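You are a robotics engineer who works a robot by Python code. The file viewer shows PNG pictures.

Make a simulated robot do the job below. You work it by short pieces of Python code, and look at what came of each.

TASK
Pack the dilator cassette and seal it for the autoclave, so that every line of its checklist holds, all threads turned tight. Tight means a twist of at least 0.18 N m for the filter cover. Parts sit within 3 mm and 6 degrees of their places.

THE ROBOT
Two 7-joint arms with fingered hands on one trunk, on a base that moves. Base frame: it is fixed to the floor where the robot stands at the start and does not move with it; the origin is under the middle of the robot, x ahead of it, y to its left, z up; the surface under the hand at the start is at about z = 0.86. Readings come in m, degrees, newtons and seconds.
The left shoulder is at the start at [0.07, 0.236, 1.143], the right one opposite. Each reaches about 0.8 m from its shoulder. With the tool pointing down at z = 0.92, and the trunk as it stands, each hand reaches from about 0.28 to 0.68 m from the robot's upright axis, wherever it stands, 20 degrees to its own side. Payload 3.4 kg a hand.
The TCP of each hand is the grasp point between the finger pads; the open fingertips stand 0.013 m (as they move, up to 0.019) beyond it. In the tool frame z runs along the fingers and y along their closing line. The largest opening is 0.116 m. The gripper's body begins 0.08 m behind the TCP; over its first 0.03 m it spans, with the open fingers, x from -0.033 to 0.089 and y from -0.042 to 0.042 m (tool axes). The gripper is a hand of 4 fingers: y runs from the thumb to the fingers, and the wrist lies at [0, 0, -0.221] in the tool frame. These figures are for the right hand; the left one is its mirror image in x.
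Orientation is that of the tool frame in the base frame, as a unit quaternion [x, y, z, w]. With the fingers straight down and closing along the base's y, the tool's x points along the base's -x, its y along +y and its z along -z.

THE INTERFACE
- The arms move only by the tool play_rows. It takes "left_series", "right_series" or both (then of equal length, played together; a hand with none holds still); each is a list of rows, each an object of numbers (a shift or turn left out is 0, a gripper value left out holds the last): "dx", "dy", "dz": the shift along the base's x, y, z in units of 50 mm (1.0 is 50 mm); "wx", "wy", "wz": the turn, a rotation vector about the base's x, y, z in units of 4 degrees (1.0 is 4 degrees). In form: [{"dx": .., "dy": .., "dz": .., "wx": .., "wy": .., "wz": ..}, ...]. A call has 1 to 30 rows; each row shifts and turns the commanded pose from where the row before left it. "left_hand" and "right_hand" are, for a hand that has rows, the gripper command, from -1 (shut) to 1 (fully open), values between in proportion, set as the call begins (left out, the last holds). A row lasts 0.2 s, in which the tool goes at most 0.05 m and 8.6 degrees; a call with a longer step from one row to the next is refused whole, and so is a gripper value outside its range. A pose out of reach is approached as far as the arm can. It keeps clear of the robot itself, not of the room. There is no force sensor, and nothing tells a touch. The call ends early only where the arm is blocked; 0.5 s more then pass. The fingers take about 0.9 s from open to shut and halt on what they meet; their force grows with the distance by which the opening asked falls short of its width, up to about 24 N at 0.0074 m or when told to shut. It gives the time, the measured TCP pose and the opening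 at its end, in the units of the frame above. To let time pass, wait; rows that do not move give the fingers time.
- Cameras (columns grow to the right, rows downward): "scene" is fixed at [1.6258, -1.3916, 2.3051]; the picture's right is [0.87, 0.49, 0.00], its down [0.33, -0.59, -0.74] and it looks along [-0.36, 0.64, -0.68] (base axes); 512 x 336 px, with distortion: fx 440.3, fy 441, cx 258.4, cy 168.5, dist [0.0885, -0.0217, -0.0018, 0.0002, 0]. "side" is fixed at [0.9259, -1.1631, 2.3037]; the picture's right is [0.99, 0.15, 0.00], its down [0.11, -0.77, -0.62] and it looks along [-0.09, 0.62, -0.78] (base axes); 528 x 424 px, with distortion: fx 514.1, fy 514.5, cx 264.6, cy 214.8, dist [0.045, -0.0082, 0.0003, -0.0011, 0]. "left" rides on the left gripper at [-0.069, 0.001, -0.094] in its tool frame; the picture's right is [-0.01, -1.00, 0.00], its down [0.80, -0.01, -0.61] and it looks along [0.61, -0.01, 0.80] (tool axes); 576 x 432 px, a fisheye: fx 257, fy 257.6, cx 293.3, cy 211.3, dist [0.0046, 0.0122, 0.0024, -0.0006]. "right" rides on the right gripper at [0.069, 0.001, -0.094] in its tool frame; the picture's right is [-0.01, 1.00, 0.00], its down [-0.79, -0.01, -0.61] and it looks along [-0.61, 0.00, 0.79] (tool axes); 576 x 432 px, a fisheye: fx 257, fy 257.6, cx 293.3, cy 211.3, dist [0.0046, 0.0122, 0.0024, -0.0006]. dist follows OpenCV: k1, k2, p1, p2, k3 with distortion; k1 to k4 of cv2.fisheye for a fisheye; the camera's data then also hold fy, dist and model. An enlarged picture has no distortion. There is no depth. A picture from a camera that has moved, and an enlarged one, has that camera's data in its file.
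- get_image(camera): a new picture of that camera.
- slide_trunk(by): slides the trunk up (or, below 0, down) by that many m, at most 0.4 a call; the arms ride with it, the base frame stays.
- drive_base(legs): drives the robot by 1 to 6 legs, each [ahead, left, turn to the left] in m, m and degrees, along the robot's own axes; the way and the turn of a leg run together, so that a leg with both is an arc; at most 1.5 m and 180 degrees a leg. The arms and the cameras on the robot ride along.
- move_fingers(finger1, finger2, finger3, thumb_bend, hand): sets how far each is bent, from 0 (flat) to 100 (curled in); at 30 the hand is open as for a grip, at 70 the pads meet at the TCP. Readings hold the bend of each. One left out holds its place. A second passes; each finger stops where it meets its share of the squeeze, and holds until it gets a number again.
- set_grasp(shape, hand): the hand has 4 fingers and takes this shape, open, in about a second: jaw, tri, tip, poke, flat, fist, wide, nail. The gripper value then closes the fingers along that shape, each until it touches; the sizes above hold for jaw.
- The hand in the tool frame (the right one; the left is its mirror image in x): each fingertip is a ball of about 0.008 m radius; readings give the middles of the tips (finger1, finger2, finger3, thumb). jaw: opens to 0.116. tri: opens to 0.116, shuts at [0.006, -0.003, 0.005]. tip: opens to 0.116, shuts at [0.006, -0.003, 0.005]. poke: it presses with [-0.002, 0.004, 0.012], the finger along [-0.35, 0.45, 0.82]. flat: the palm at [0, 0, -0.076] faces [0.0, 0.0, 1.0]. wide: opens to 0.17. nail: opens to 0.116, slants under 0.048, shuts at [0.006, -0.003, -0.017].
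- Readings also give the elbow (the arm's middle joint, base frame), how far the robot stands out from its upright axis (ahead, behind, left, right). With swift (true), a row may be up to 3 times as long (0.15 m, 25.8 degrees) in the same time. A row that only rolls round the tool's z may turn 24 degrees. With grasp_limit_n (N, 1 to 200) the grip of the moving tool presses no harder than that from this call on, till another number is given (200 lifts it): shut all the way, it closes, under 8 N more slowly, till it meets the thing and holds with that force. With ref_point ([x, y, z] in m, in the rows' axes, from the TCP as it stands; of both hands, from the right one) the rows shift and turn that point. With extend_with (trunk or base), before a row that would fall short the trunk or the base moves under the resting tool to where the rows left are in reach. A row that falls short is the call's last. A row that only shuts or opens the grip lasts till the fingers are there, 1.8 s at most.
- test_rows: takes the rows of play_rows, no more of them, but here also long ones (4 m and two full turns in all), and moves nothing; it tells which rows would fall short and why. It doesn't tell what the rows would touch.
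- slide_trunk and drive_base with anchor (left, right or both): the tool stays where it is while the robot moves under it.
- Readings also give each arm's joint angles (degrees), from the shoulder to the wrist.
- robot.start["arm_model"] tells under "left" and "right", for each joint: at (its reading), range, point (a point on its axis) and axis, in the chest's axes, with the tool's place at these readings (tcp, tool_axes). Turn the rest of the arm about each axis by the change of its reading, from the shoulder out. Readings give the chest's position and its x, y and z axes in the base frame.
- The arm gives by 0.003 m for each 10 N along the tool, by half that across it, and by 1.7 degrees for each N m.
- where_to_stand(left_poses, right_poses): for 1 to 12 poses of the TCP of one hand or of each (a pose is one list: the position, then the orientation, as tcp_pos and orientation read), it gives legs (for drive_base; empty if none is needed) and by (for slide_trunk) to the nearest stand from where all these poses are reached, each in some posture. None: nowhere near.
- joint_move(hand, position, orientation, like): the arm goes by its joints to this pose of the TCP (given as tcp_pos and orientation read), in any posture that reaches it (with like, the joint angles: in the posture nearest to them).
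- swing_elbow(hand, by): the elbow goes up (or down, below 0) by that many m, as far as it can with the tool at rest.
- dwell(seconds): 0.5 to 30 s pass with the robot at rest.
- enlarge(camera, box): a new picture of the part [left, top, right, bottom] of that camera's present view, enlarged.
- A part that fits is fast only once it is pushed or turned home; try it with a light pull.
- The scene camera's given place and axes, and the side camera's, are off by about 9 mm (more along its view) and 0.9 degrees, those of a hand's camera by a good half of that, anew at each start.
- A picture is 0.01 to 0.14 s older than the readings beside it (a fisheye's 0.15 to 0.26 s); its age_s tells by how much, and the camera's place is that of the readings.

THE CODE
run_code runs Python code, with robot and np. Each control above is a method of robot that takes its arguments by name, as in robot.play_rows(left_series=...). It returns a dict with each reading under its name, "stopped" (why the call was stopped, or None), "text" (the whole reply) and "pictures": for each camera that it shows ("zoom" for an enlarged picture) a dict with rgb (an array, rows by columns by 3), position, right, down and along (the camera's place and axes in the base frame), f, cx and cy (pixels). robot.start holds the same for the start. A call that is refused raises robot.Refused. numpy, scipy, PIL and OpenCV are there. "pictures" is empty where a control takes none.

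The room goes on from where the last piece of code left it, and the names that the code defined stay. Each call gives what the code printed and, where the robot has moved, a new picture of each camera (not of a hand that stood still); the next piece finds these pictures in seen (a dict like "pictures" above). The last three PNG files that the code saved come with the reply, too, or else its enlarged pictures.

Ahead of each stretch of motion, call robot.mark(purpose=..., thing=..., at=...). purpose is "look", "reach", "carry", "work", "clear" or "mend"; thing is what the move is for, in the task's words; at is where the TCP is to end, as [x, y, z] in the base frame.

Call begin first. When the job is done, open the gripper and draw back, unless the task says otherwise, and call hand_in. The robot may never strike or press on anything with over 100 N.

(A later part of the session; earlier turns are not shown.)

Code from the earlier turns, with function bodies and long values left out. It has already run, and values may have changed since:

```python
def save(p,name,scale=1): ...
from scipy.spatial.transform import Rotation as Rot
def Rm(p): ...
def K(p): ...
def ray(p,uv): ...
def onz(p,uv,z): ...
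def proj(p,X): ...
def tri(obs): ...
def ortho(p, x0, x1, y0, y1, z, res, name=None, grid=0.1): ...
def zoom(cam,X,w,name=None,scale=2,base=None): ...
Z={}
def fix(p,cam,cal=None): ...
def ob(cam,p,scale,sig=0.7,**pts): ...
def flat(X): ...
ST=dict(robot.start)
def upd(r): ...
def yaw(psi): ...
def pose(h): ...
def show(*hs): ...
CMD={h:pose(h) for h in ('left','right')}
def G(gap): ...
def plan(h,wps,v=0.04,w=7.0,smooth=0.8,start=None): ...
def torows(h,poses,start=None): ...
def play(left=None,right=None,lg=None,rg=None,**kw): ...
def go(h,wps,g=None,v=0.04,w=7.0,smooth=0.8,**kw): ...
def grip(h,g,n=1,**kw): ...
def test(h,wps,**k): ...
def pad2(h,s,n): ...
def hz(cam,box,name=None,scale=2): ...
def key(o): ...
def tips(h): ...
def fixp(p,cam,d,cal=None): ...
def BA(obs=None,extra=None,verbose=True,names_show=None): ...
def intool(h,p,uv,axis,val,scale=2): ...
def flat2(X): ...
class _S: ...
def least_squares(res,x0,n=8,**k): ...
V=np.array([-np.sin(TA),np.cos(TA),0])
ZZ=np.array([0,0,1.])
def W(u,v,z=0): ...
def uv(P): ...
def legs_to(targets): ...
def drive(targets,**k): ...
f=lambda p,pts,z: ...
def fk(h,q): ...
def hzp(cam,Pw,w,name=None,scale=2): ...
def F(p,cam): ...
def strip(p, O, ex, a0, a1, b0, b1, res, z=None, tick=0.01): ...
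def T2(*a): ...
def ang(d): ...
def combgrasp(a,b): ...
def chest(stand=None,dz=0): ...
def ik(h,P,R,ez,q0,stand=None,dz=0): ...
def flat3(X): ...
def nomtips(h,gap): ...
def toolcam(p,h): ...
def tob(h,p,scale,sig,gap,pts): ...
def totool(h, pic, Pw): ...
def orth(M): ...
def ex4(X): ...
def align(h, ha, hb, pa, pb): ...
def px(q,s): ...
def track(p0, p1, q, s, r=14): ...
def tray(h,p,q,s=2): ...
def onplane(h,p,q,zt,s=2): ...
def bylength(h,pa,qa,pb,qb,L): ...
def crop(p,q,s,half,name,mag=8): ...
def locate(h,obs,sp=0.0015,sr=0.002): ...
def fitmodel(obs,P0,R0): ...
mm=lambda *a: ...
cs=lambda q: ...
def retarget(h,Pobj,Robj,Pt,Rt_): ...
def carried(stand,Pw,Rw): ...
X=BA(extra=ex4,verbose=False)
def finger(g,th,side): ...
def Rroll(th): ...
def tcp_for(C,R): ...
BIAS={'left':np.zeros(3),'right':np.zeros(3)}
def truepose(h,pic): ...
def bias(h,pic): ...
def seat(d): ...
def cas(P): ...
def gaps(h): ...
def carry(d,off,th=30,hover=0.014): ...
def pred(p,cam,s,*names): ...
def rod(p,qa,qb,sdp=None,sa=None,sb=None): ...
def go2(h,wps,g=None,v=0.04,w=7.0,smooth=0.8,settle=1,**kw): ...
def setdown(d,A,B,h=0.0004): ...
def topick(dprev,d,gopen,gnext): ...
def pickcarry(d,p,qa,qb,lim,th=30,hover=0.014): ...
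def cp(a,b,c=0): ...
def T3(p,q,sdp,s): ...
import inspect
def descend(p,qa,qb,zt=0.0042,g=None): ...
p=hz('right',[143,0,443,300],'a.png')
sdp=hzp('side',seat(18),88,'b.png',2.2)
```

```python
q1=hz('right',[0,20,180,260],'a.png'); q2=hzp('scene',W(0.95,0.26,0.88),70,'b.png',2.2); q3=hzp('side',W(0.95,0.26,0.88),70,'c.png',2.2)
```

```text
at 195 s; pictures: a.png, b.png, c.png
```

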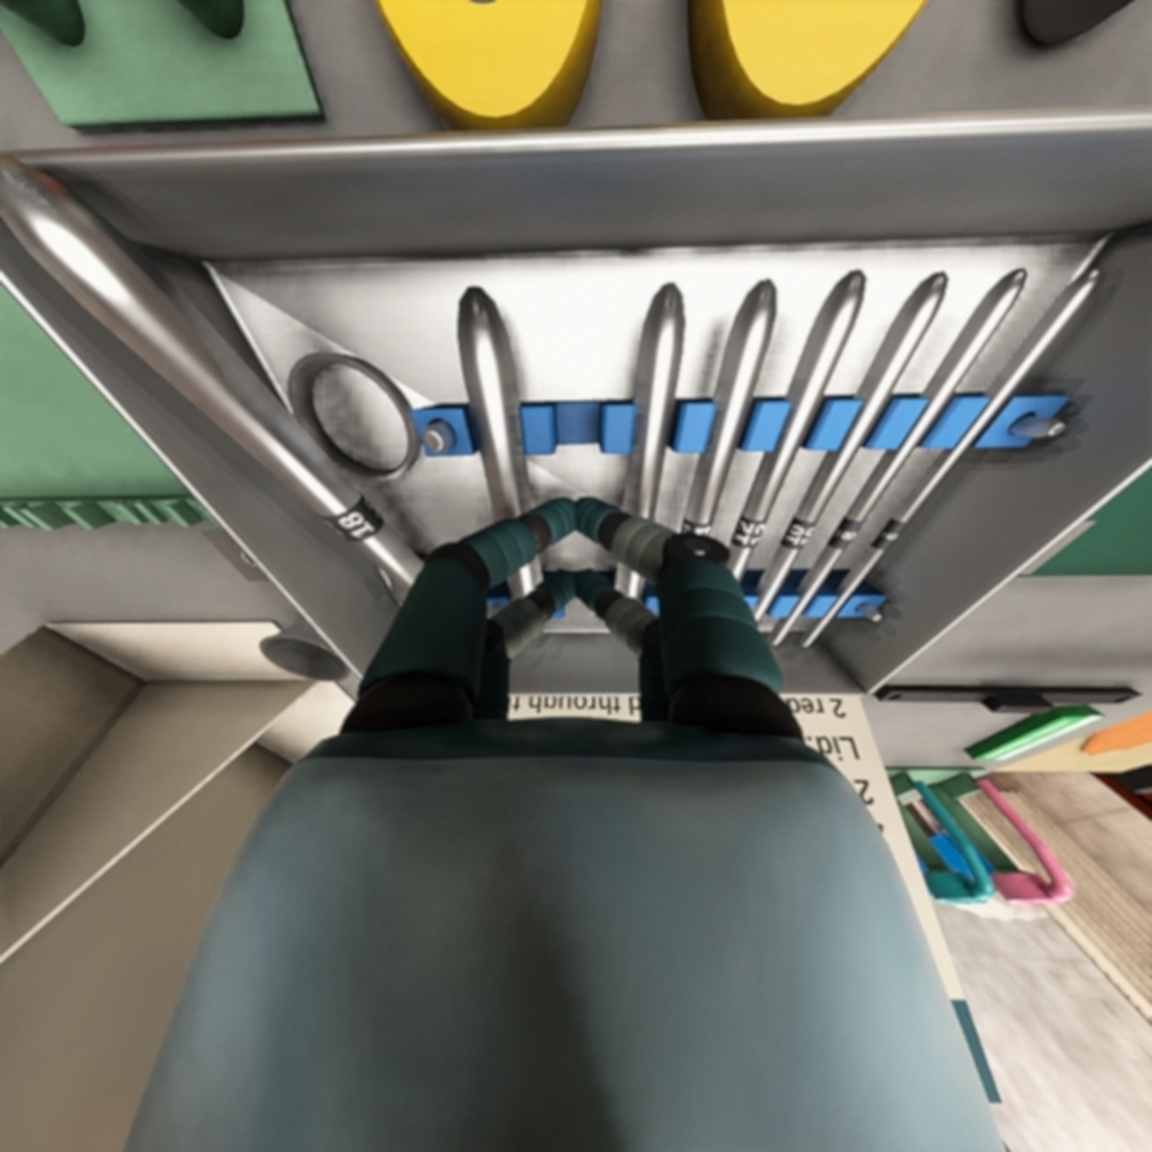

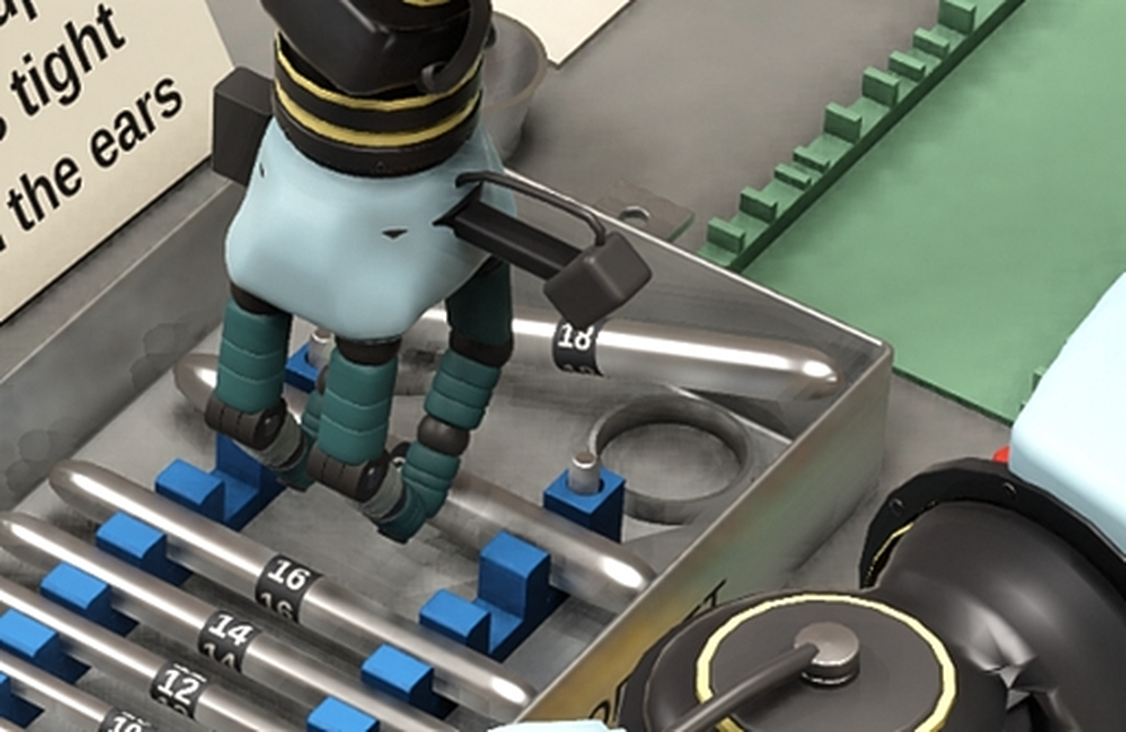

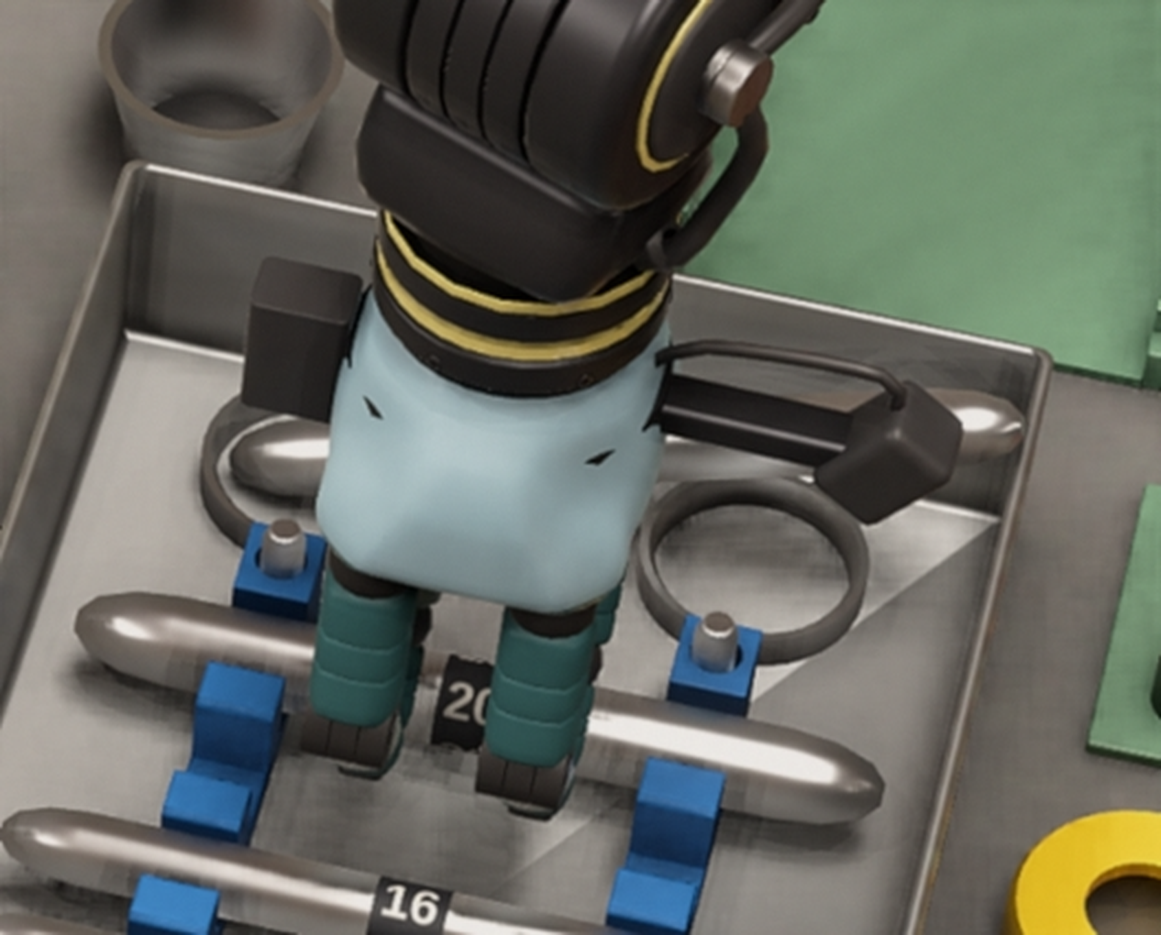

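```python
locate('right',[(p,(226,522),2,X['p2b']),(q1,(1057,429),2,X['p2a']),(q1,(876,617),2,X['p1a'])])
def res(x):
    A,B=x[:3],x[3:]; M=(A+B)/2
    return np.r_[proj(F(q3,'side'),A)[0]-px((231,460),2.2),proj(F(q3,'side'),B)[0]-px((1022,430),2.2),proj(F(q2,'scene'),B)[0]-px((843,380),2.2),proj(F(q2,'scene'),M)[0]-px((576,349),2.2),(proj(F(p,'right'),M)[0]-px((54,708),2))*0.5,(np.linalg.norm(A-B)-0.179)/0.0003]
r_=least_squares(res,np.r_[W(0.87,0.25,0.875),W(1.04,0.27,0.9)]); A,B=r_.x[:3],r_.x[3:]
print(uv(A),uv(B),uv((A+B)/2),res(r_.x).round(1)); print(cas(A),cas(B))
d=uv(B-A); print('yaw',np.degrees(np.arctan2(d[1],d[0])),'pitch',np.degrees(np.arcsin(d[2]/0.179)))
# check that the cassette has not moved
for k,q in [('p1b',(284,532)),('p2b',(718,626))]: print(k,proj(F(q3,'side'),X[k])[0]-px(q,2.2))
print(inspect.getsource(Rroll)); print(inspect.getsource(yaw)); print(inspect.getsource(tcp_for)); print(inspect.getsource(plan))
```

```text
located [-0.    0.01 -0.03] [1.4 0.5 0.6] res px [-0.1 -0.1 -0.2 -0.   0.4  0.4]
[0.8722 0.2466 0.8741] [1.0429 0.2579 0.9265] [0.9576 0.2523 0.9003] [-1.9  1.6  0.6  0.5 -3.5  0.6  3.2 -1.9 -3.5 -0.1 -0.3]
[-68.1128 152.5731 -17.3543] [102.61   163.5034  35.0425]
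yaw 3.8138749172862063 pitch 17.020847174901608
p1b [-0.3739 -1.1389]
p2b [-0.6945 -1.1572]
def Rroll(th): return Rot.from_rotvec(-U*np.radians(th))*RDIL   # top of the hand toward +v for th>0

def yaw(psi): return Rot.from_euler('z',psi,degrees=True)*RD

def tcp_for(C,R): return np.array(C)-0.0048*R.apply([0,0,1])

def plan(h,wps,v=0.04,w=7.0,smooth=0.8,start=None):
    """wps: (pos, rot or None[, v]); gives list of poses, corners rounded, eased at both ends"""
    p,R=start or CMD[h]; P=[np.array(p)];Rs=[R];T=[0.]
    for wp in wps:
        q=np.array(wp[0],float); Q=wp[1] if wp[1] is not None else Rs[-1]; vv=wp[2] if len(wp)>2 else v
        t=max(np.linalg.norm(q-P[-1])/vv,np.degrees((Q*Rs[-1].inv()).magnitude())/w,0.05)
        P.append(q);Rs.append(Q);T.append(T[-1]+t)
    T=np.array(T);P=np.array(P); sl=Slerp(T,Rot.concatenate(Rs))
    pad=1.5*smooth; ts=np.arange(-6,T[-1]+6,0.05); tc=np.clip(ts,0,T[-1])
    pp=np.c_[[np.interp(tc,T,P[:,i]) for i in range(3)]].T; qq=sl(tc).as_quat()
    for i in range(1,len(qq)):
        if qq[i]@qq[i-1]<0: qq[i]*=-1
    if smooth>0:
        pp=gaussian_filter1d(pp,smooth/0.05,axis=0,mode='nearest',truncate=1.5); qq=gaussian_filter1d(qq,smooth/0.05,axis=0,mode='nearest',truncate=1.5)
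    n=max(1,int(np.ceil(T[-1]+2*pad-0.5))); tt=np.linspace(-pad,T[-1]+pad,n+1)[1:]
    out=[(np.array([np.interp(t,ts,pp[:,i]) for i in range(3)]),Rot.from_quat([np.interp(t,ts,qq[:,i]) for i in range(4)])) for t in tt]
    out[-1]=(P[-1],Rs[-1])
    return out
at 195 s; pictures: none, as the robot has not moved
```

```python
q4=hz('right',[0,20,120,140],'a.png'); q5=hz('right',[70,120,190,240],'b.png')
def Rrod(A,B,roll):
    x=(B-A)/np.linalg.norm(B-A); z0=-ZZ+x*x[2]; z0/=np.linalg.norm(z0); s=np.cross(x,z0); s*=np.sign(s@V)
    z=z0*np.cos(np.radians(roll))-s*np.sin(np.radians(roll)); return Rot.from_matrix(np.c_[x,np.cross(z,x),z])
B2=B.copy(); B2[2]-=0.004
Rg=Rrod(A,B2,-22); M=(A+B2)/2; T=M-Rg.apply([0,0,0.003])
print(uv(T),uv(T-Rg.apply([0,0,0.221])))
P,R=CMD['right']
wps=[(P+ZZ*0.02,None,0.025),(T-Rg.apply([0,0,0.05]),Rg),(T-Rg.apply([0,0,0.022]),None,0.02),(T,None,0.02)]
r=test('right',wps)
print([ (j['range']) for j in robot.start['arm_model']['right']['joints']] if 'joints' in robot.start['arm_model']['right'] else robot.start['arm_model']['right'])
```

```text
[0.9569 0.2511 0.901 ] [0.9067 0.1648 1.0982]
every row is in reach
right fingertips at the last pose, as now bent (base frame): [[1.004, 0.116, 0.9], [0.967, 0.118, 0.889], [0.967, 0.129, 0.893], [1.003, 0.125, 0.904]]
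{'at': [-6.31, 146.54, 32.65, 114.32, -31.83, 80.91, 130.16], 'range': [[-66.0, 170.0], [-23.0, 147.0], [-147.0, 147.0], [2.0, 144.0], [-164.0, 164.0], [-115.0, 115.0], [-172.0, 172.0]], 'point': [[0.0673, -0.1694, 0.0002], [0.0673, -0.2363, 0.0002], [0.0746, -0.2816, 0.0683], [0.1167, -0.3742, 0.2329], [0.2026, -0.3215, 0.242], [0.3585, -0.1899, 0.2101], [0.3587, -0.1899, 0.1551]], 'axis': [[0.0, -1.0, -0.0002], [-0.9942, 0.0, 0.1076], [0.0897, -0.5515, 0.8293], [-0.4865, 0.7023, 0.5197], [0.755, 0.6373, -0.1544], [-0.6452, 0.764, -0.0016], [0.0038, 0.0012, -1.0]], 'slides': [False, False, False, False, False, False, False], 'tcp': [0.3593, -0.1897, -0.0113], 'tool_axes': [[-1.0, -0.0003, -0.0038], [-0.0003, 1.0, 0.0012], [0.0038, 0.0012, -1.0]]}
at 195 s; pictures: scene, side, a.png, b.png
```

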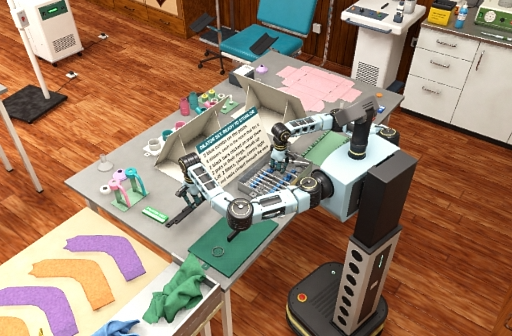

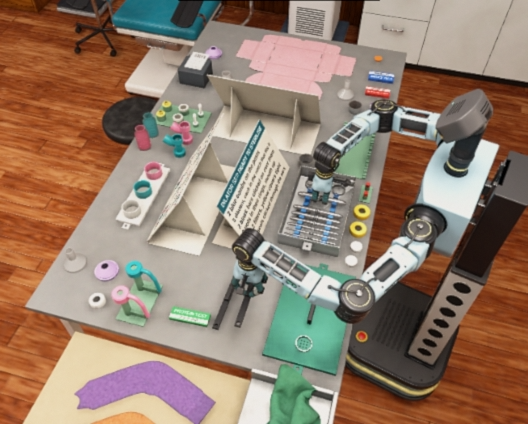

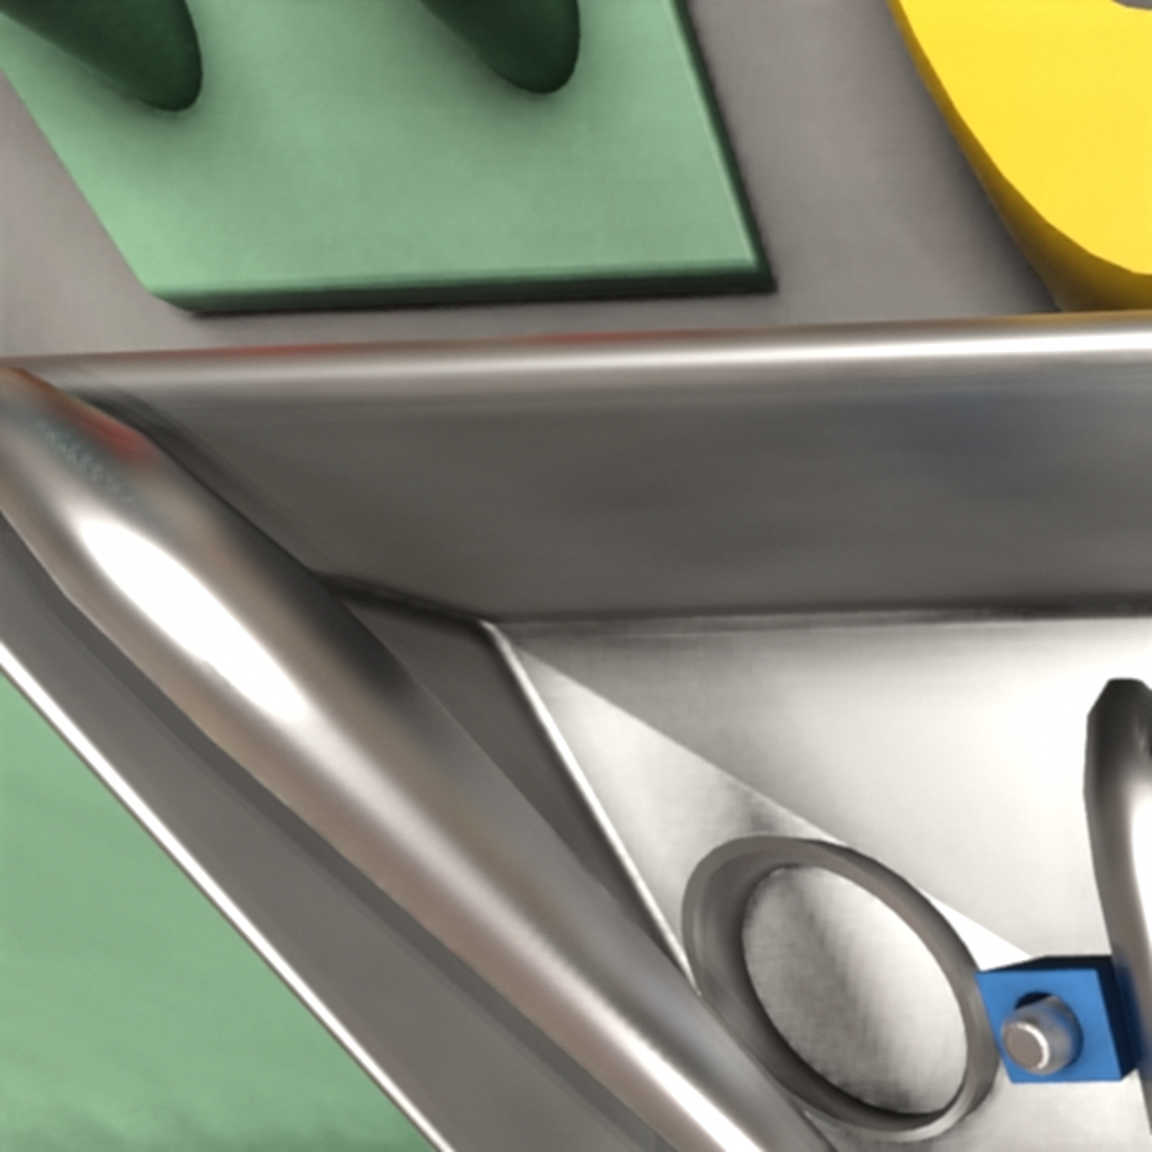

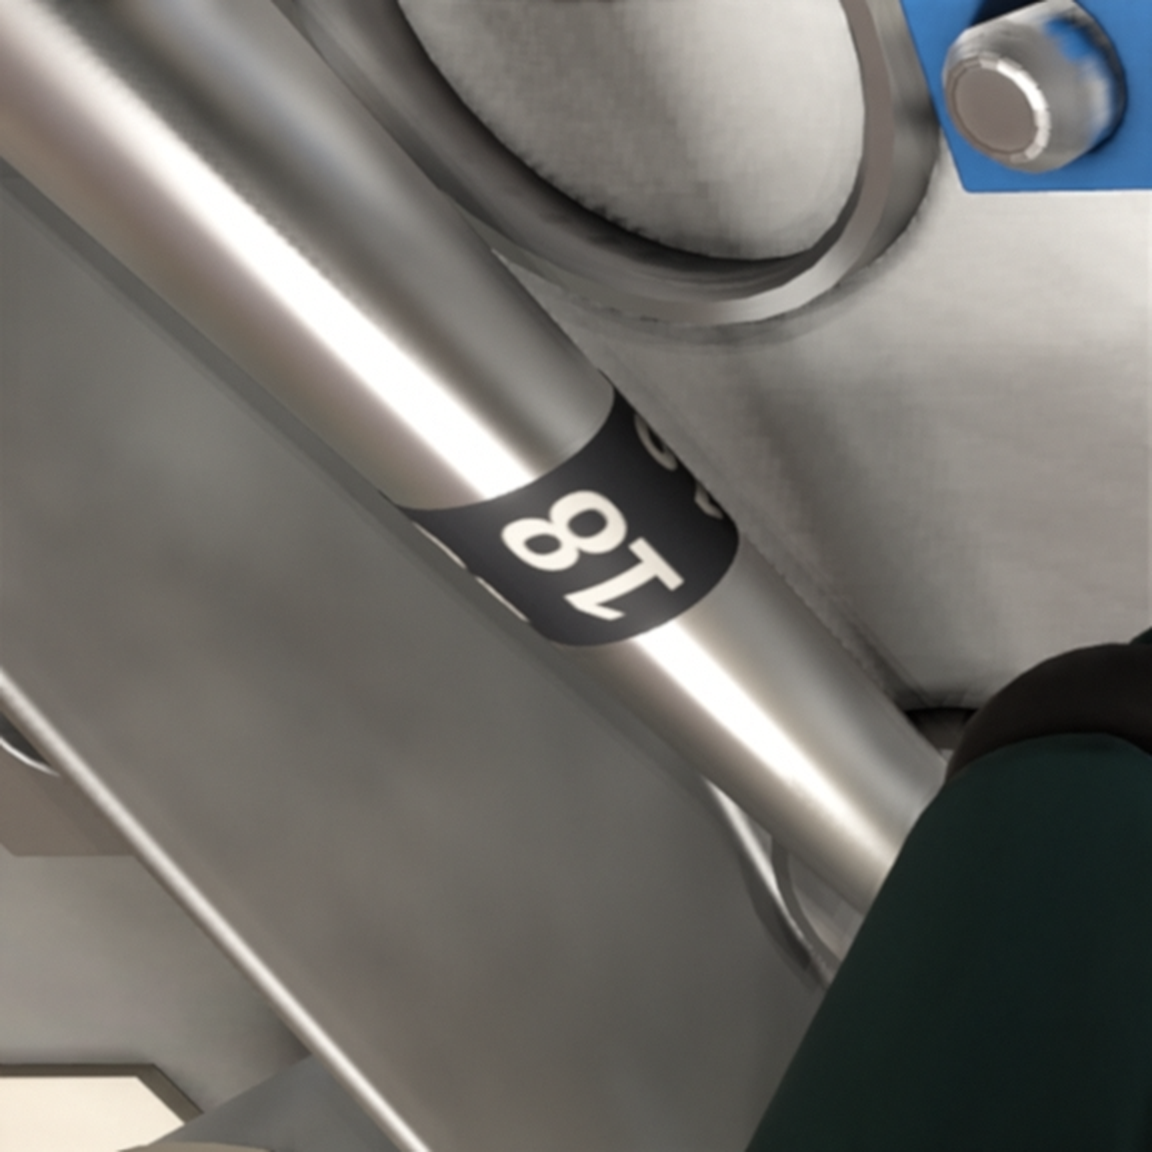

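```python
def rayw(pic,cam,q,s):
    f=F(pic,cam); o=f['position']; d=onz(f,px(q,s),0.5)-o; return o,d/np.linalg.norm(d)
sil=[(q5,q) for q in [(272,0),(440,190),(610,380),(735,522),(945,757),(0,158),(200,335),(385,495),(545,635),(708,778),(865,915)]]+[(q4,q) for q in [(700,1000),(830,1150),(220,745),(450,950),(680,1150)]]
RY=[rayw(a,'right',q,2) for a,q in sil]
def res(x):
    A,B=x[:3],x[3:]; M=(A+B)/2; e=(B-A)/np.linalg.norm(B-A)
    dd=[abs((o-A)@np.cross(d,e))/np.linalg.norm(np.cross(d,e))-0.009 for o,d in RY]
    return np.r_[np.array(dd)/0.0002,(proj(F(q3,'side'),A)[0]-px((231,460),2.2))/1.5,(proj(F(q3,'side'),B)[0]-px((1022,430),2.2))/1.5,(proj(F(q2,'scene'),M)[0]-px((576,349),2.2))/2,(proj(F(q5,'right'),M)[0]-px((569,508),2))/3,(np.linalg.norm(A-B)-0.179)/0.0003]
r_=least_squares(res,np.r_[A,B]); A,B=r_.x[:3],r_.x[3:]
print(uv(A),uv(B),uv((A+B)/2),res(r_.x).round(1))
d=uv(B-A); print('yaw',np.degrees(np.arctan2(d[1],d[0])),'pitch',np.degrees(np.arcsin(d[2]/0.179)))
print('end wall top',[uv(onz(F(q5,'right'),px(q,2),0.917)) for q in [(0,678),(425,1150)]],[uv(onz(F(q4,'right'),px(q,2),0.917)) for q in [(0,655),(448,1150)]])
```

```text
[0.8717 0.2522 0.8681] [1.0419 0.2622 0.9228] [0.9568 0.2572 0.8955] [ 0.7  0.4  0.6  0.2  0.4  0.6  0.9  0.3  0.1 -0.1 -0.6 -2.  -4.9 -1.  -0.1 -1.5 -0.7  0.8 -0.7 -0.8  2.9 -0.4  0.1 -0.6 -0. ]
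yaw 3.3488322599960583 pitch 17.794265457433703
end wall top [array([0.9529, 0.2891, 0.917 ]), array([0.8976, 0.2888, 0.917 ])] [array([1.0286, 0.2898, 0.917 ]), array([0.9787, 0.2893, 0.917 ])]
at 195 s; pictures: none, as the robot has not moved
```

```python
Rg=Rrod(A,B,-24); M=(A+B)/2; T=M-Rg.apply([0.001,0,0.003])-V*0.001
robot.mark(purpose='mend',thing='dilator 18',at=[float(x) for x in T])
P,R=CMD['right']
wps=[(P+ZZ*0.022+V*0.015,None,0.025),(T-Rg.apply([0,0,0.05]),Rg),(T-Rg.apply([0,0,0.022]),None,0.02)]
r=test('right',wps)
go2('right',wps,g=G(0.025)); gaps('right')
p=hz('right',[143,0,443,300],'a.png'); sdp=hzp('side',M,88,'b.png',2.2)
```

```text
every row is in reach
right fingertips at the last pose, as now bent (base frame): [[0.996, 0.111, 0.916], [0.959, 0.114, 0.905], [0.959, 0.124, 0.909], [0.995, 0.12, 0.921]]
  right at [0.9767 0.1161 0.9182] err mm [2.7 1.6 1.3] deg [-0.05  0.12  0.06] gap 0.0259
gaps 25.1 24.4 mid 0.6 -0.5 z [3.6 5.6 3.9 3.7] [61.0, 61.0, 61.0, 61.0]
at 198 s; pictures: scene, right, side, a.png, b.png
```

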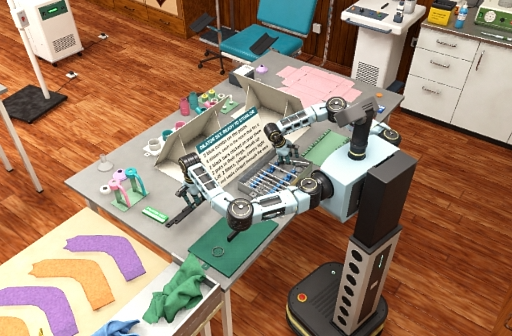

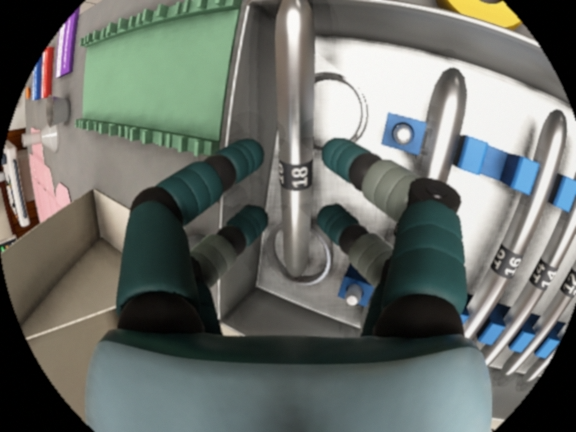

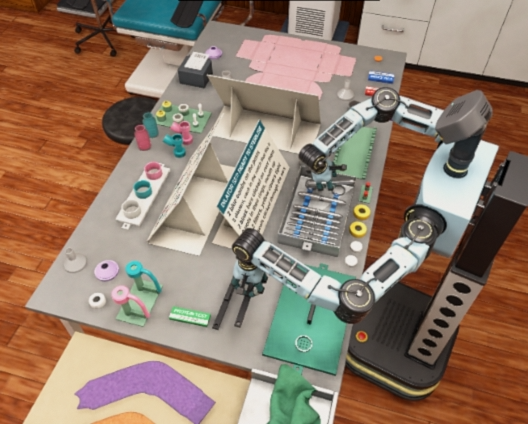

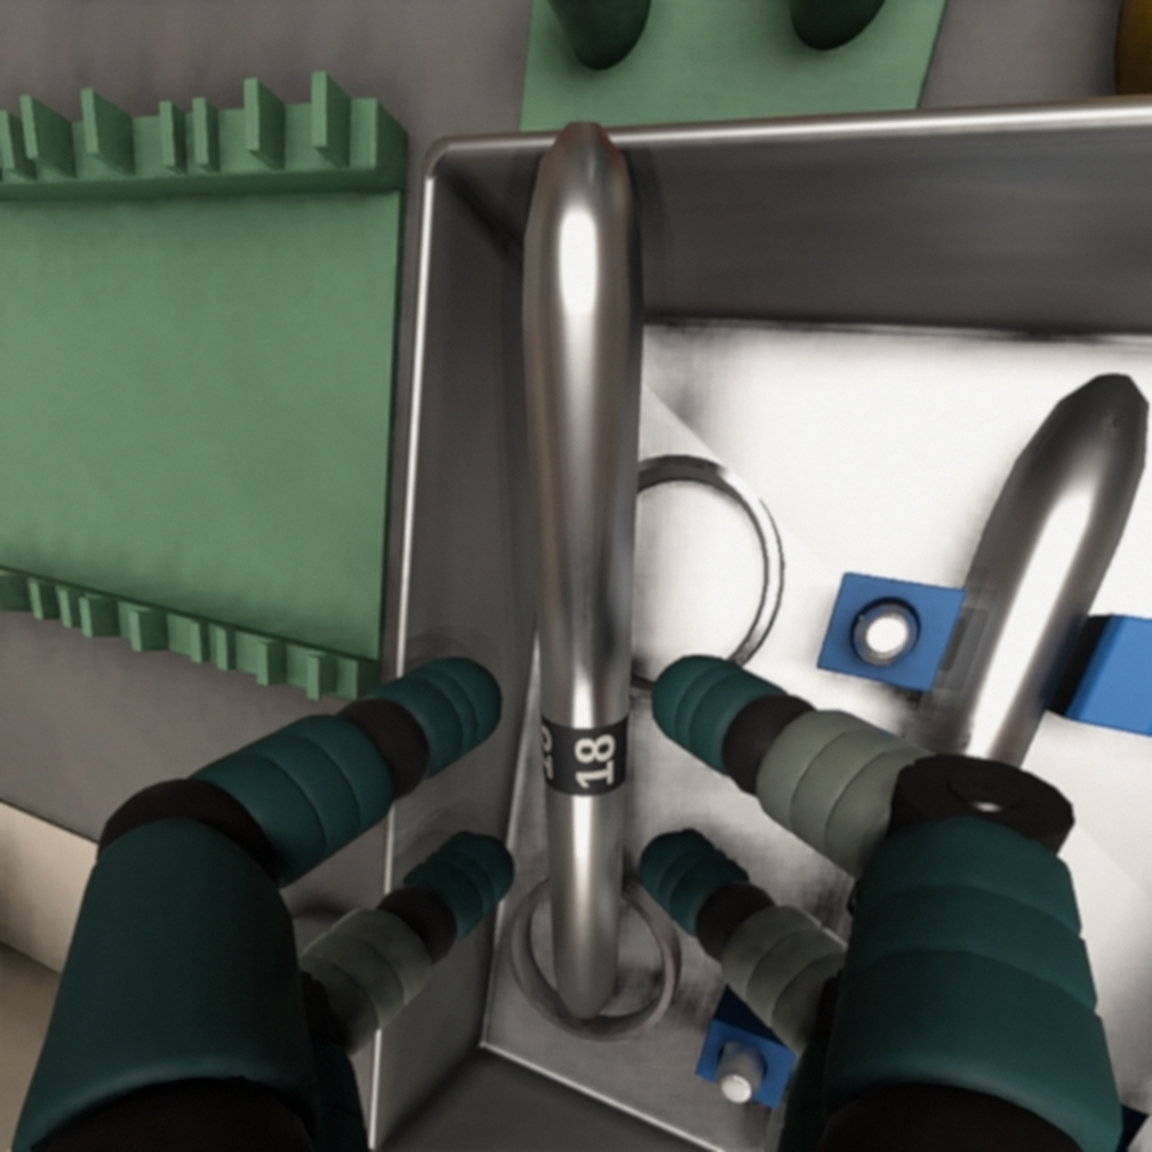

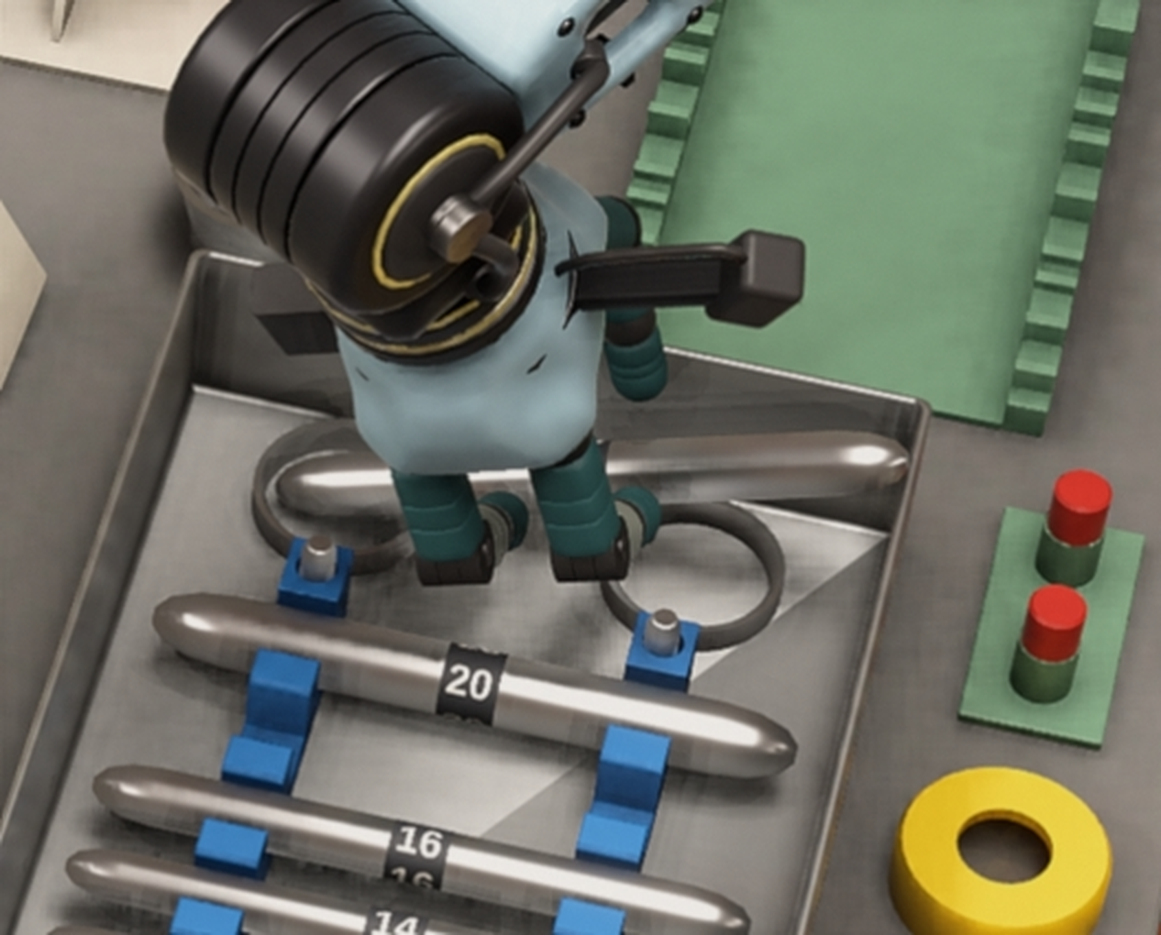

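```python
locate('right',[(p,(886,634),2,X['p2b']),(p,(737,1088),2,X['p1b'])]); Pt,Rt=truepose('right',p); print('by world fit',Rt.inv().apply(A-Pt),Rt.inv().apply(B-Pt))
Z['ring_r3']=p
descend(p,(584,1018),(582,124),zt=0.0028); gaps('right')
p=hz('right',[143,0,443,300],'a.png'); sdp=hzp('side',M,88,'b.png',2.2)
```

```text
located [-0.01  0.02 -0.06] [-1.3 -1.1  0.6] res px [ 0.5  0.2 -0.6 -0.1]
by world fit [-0.09    0.0021  0.0268] [0.0889 0.0021 0.0263]
rod in tool [-0.0896  0.0008  0.0227] [0.0894 0.0018 0.0227]
  right at [0.9824 0.1223 0.899 ] err mm [ 2.3  1.2 -0.1] deg [-0.05  0.12  0.06] gap 0.0259
gaps 25.1 24.4 mid 0.6 -0.5 z [3.6 5.6 3.9 3.7] [61.0, 61.0, 61.0, 61.0]
at 199 s; pictures: scene, right, side, a.png, b.png
```

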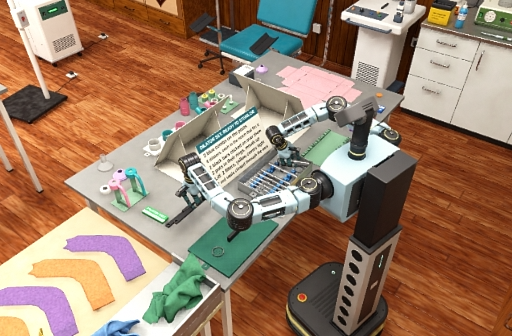

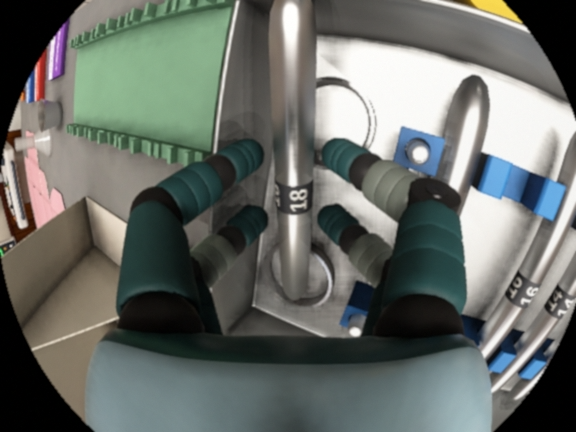

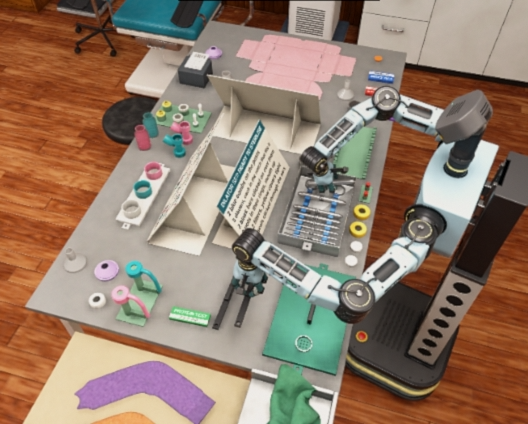

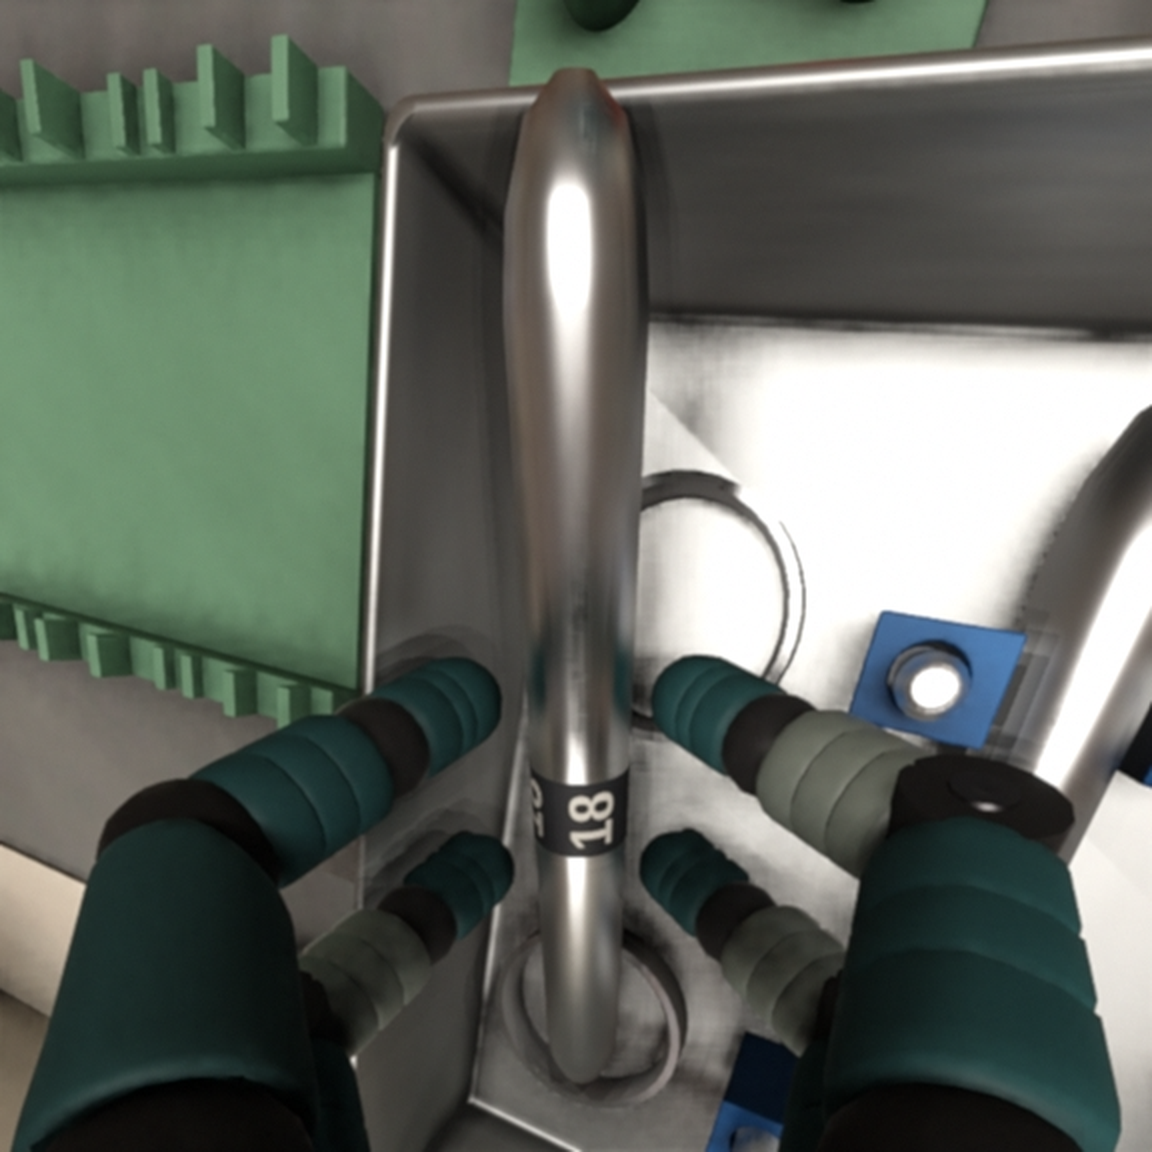

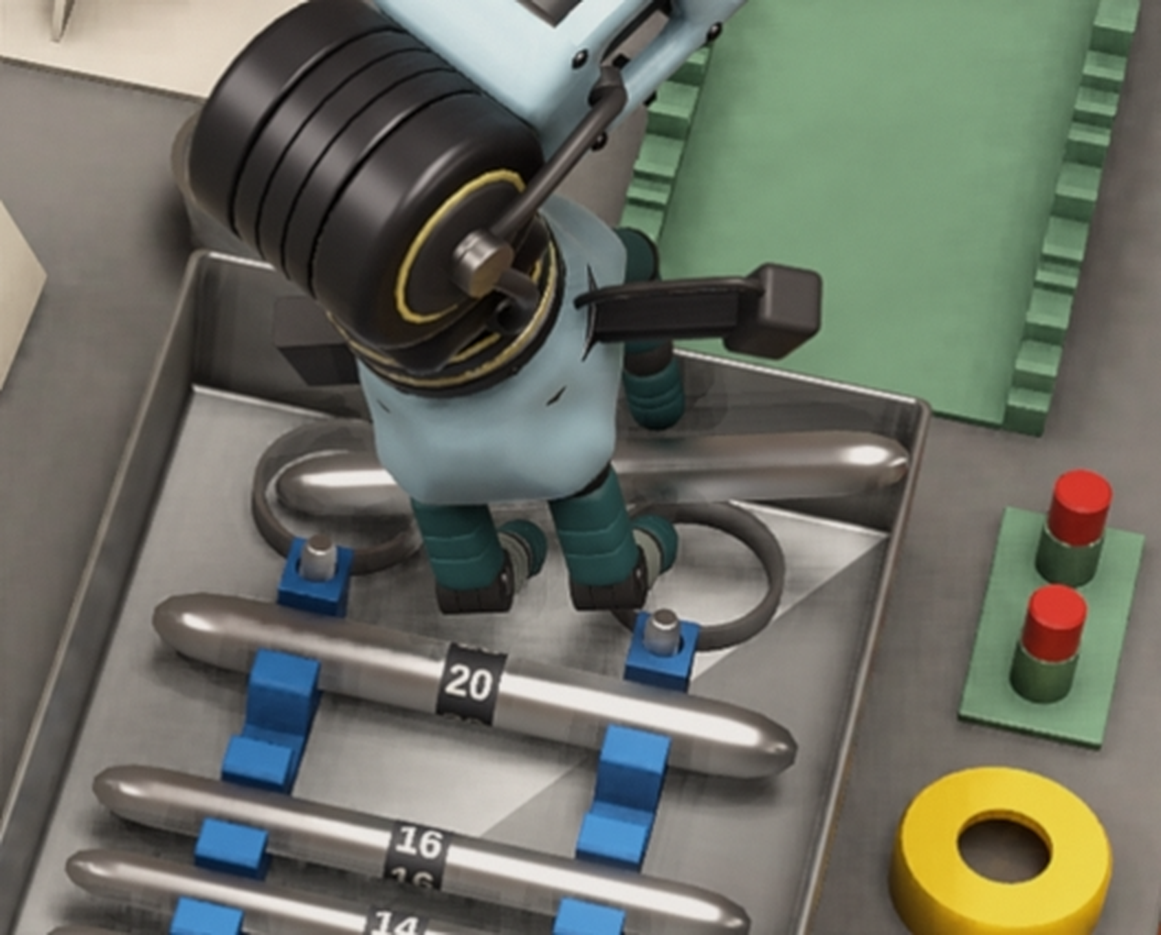

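```python
a,b=bylength('right',p,(582,1083),p,(574,70),0.179); print('bylength',a,b)
locate('right',[(p,(932,686),2,X['p2b'])]); Pt,Rt=truepose('right',p); print('by world fit',Rt.inv().apply(A-Pt),Rt.inv().apply(B-Pt))
q=hz('right',[253,150,333,230],'a.png')
```

```text
bylength [-0.0899  0.0002  0.0015] [0.0891 0.001  0.0015]
located [-0.01  0.01  0.  ] [-0.6 -1.   0.1] res px [0. 0.]
by world fit [-0.0899  0.0006  0.006 ] [0.0891 0.0004 0.0053]
at 199 s; pictures: a.png
```

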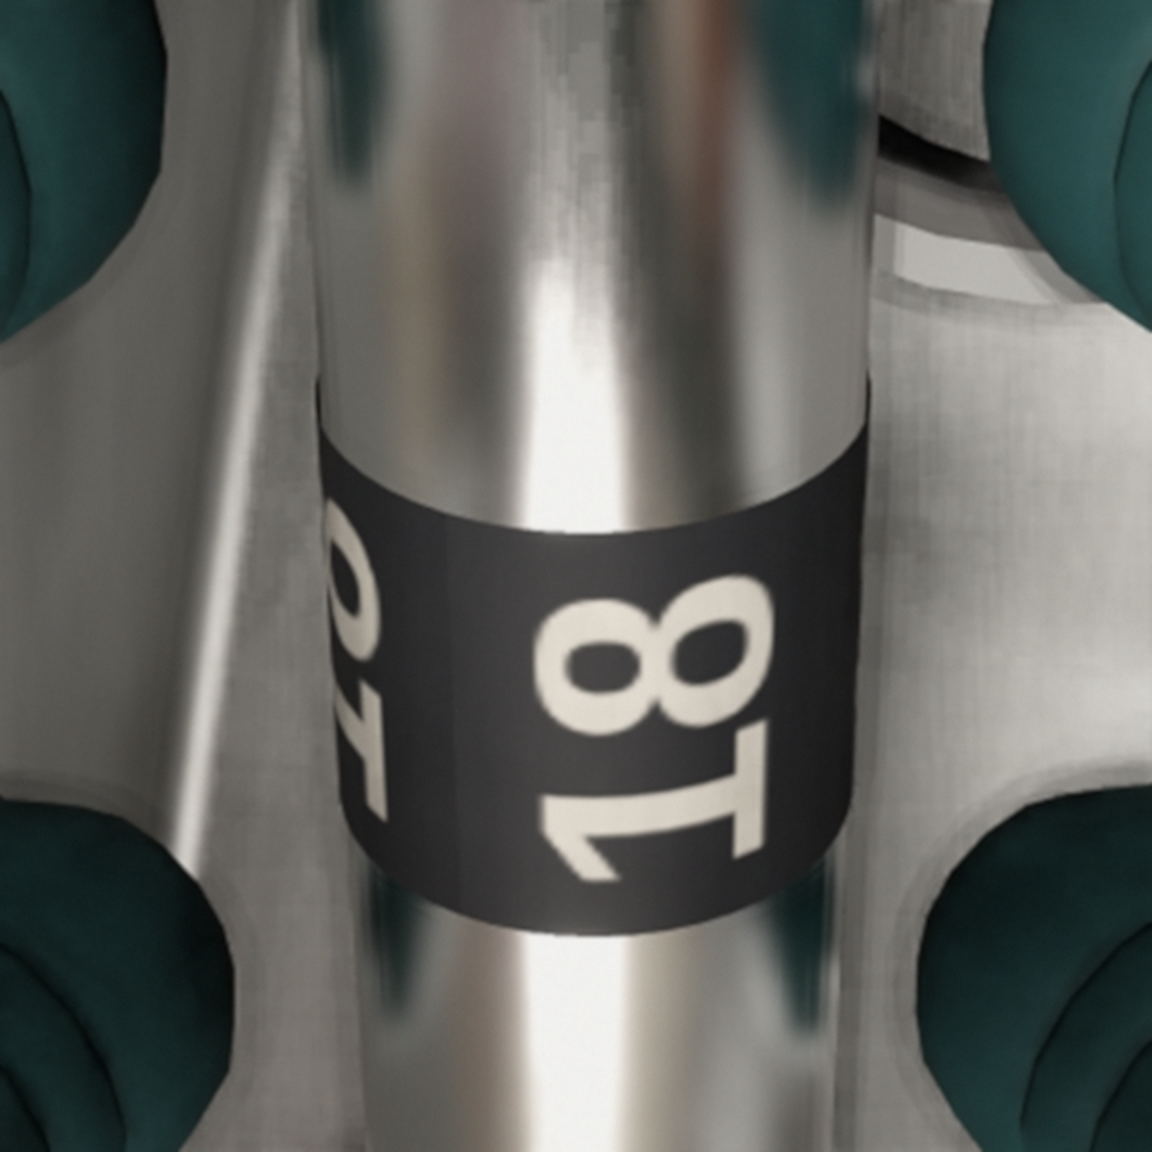

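```python
def cyltool(h,pic,pts,r,x0=(0,0.004,0,0)):
    RY=[tray(h,pic,q) for q in pts]
    def res(x):
        A=np.array([0,x[0],x[1]]); e=np.array([1,x[2],x[3]]); e/=np.linalg.norm(e)
        return np.r_[[ (abs((o-A)@np.cross(d,e))/np.linalg.norm(np.cross(d,e))-r)/0.00005 for o,d in RY],x[3]/0.02]
    s=least_squares(res,x0); return s.x,res(s.x).round(1)
print(cyltool('right',q,[(321,370),(867,370),(364,1100),(836,1100),(303,100),(879,100)],0.009))
print(cyltool('right',q,[(317,400),(870,400),(338,780),(853,780)],0.0091))
t=np.array(ST['right_fingertips']); print(t)
for k,qq in [(0,(985,80)),(3,(166,80)),(1,(917,1000)),(2,(235,1000))]:
    o,d=tray('right',q,qq); print(k,np.linalg.norm(np.cross(t[k]-o,d)))
```

```text
(array([0.0007, 0.005 , 0.0026, 0.0047]), array([-0.6, -0.2,  0.2,  0.1,  0.4,  0.1,  0.2]))
(array([0.0007, 0.0042, 0.0058, 0.007 ]), array([-0.3, -0.3,  0.3,  0.3,  0.4]))
[[ 0.0186  0.0212  0.0036]
 [-0.0196  0.0197  0.0056]
 [-0.0189 -0.0207  0.0039]
 [ 0.0188 -0.0199  0.0037]]
0 0.008234932902268444
3 0.007472353250235527
1 0.00702416363919447
2 0.007765358674143827
at 199 s; pictures: none, as the robot has not moved
```

```python
P,R=CMD['right']
go2('right',[(P+R.apply([0,0.0005,0.0024]),None,0.003)],smooth=0.3,settle=0)
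grip('right',-1,grasp_limit_n=16); gaps('right')
q=hz('right',[253,150,333,230],'a.png'); p=hz('right',[143,0,443,300],'b.png')
```

```text
right at [0.9836 0.1235 0.898 ] err mm [2.7 1.9 1.2] deg [-0.05 -0.1   0.02] gap 0.0259
  right at [0.9827 0.123  0.8959] err mm [ 1.8  1.4 -0.9] deg [-0.05 -0.1   0.02] gap 0.0132
gaps 11.4 10.9 mid 1.9 0.4 z [3.3 4.1 2.8 3.9] [66.0, 66.0, 67.0, 66.0]
at 201 s; pictures: scene, right, side, a.png, b.png
```

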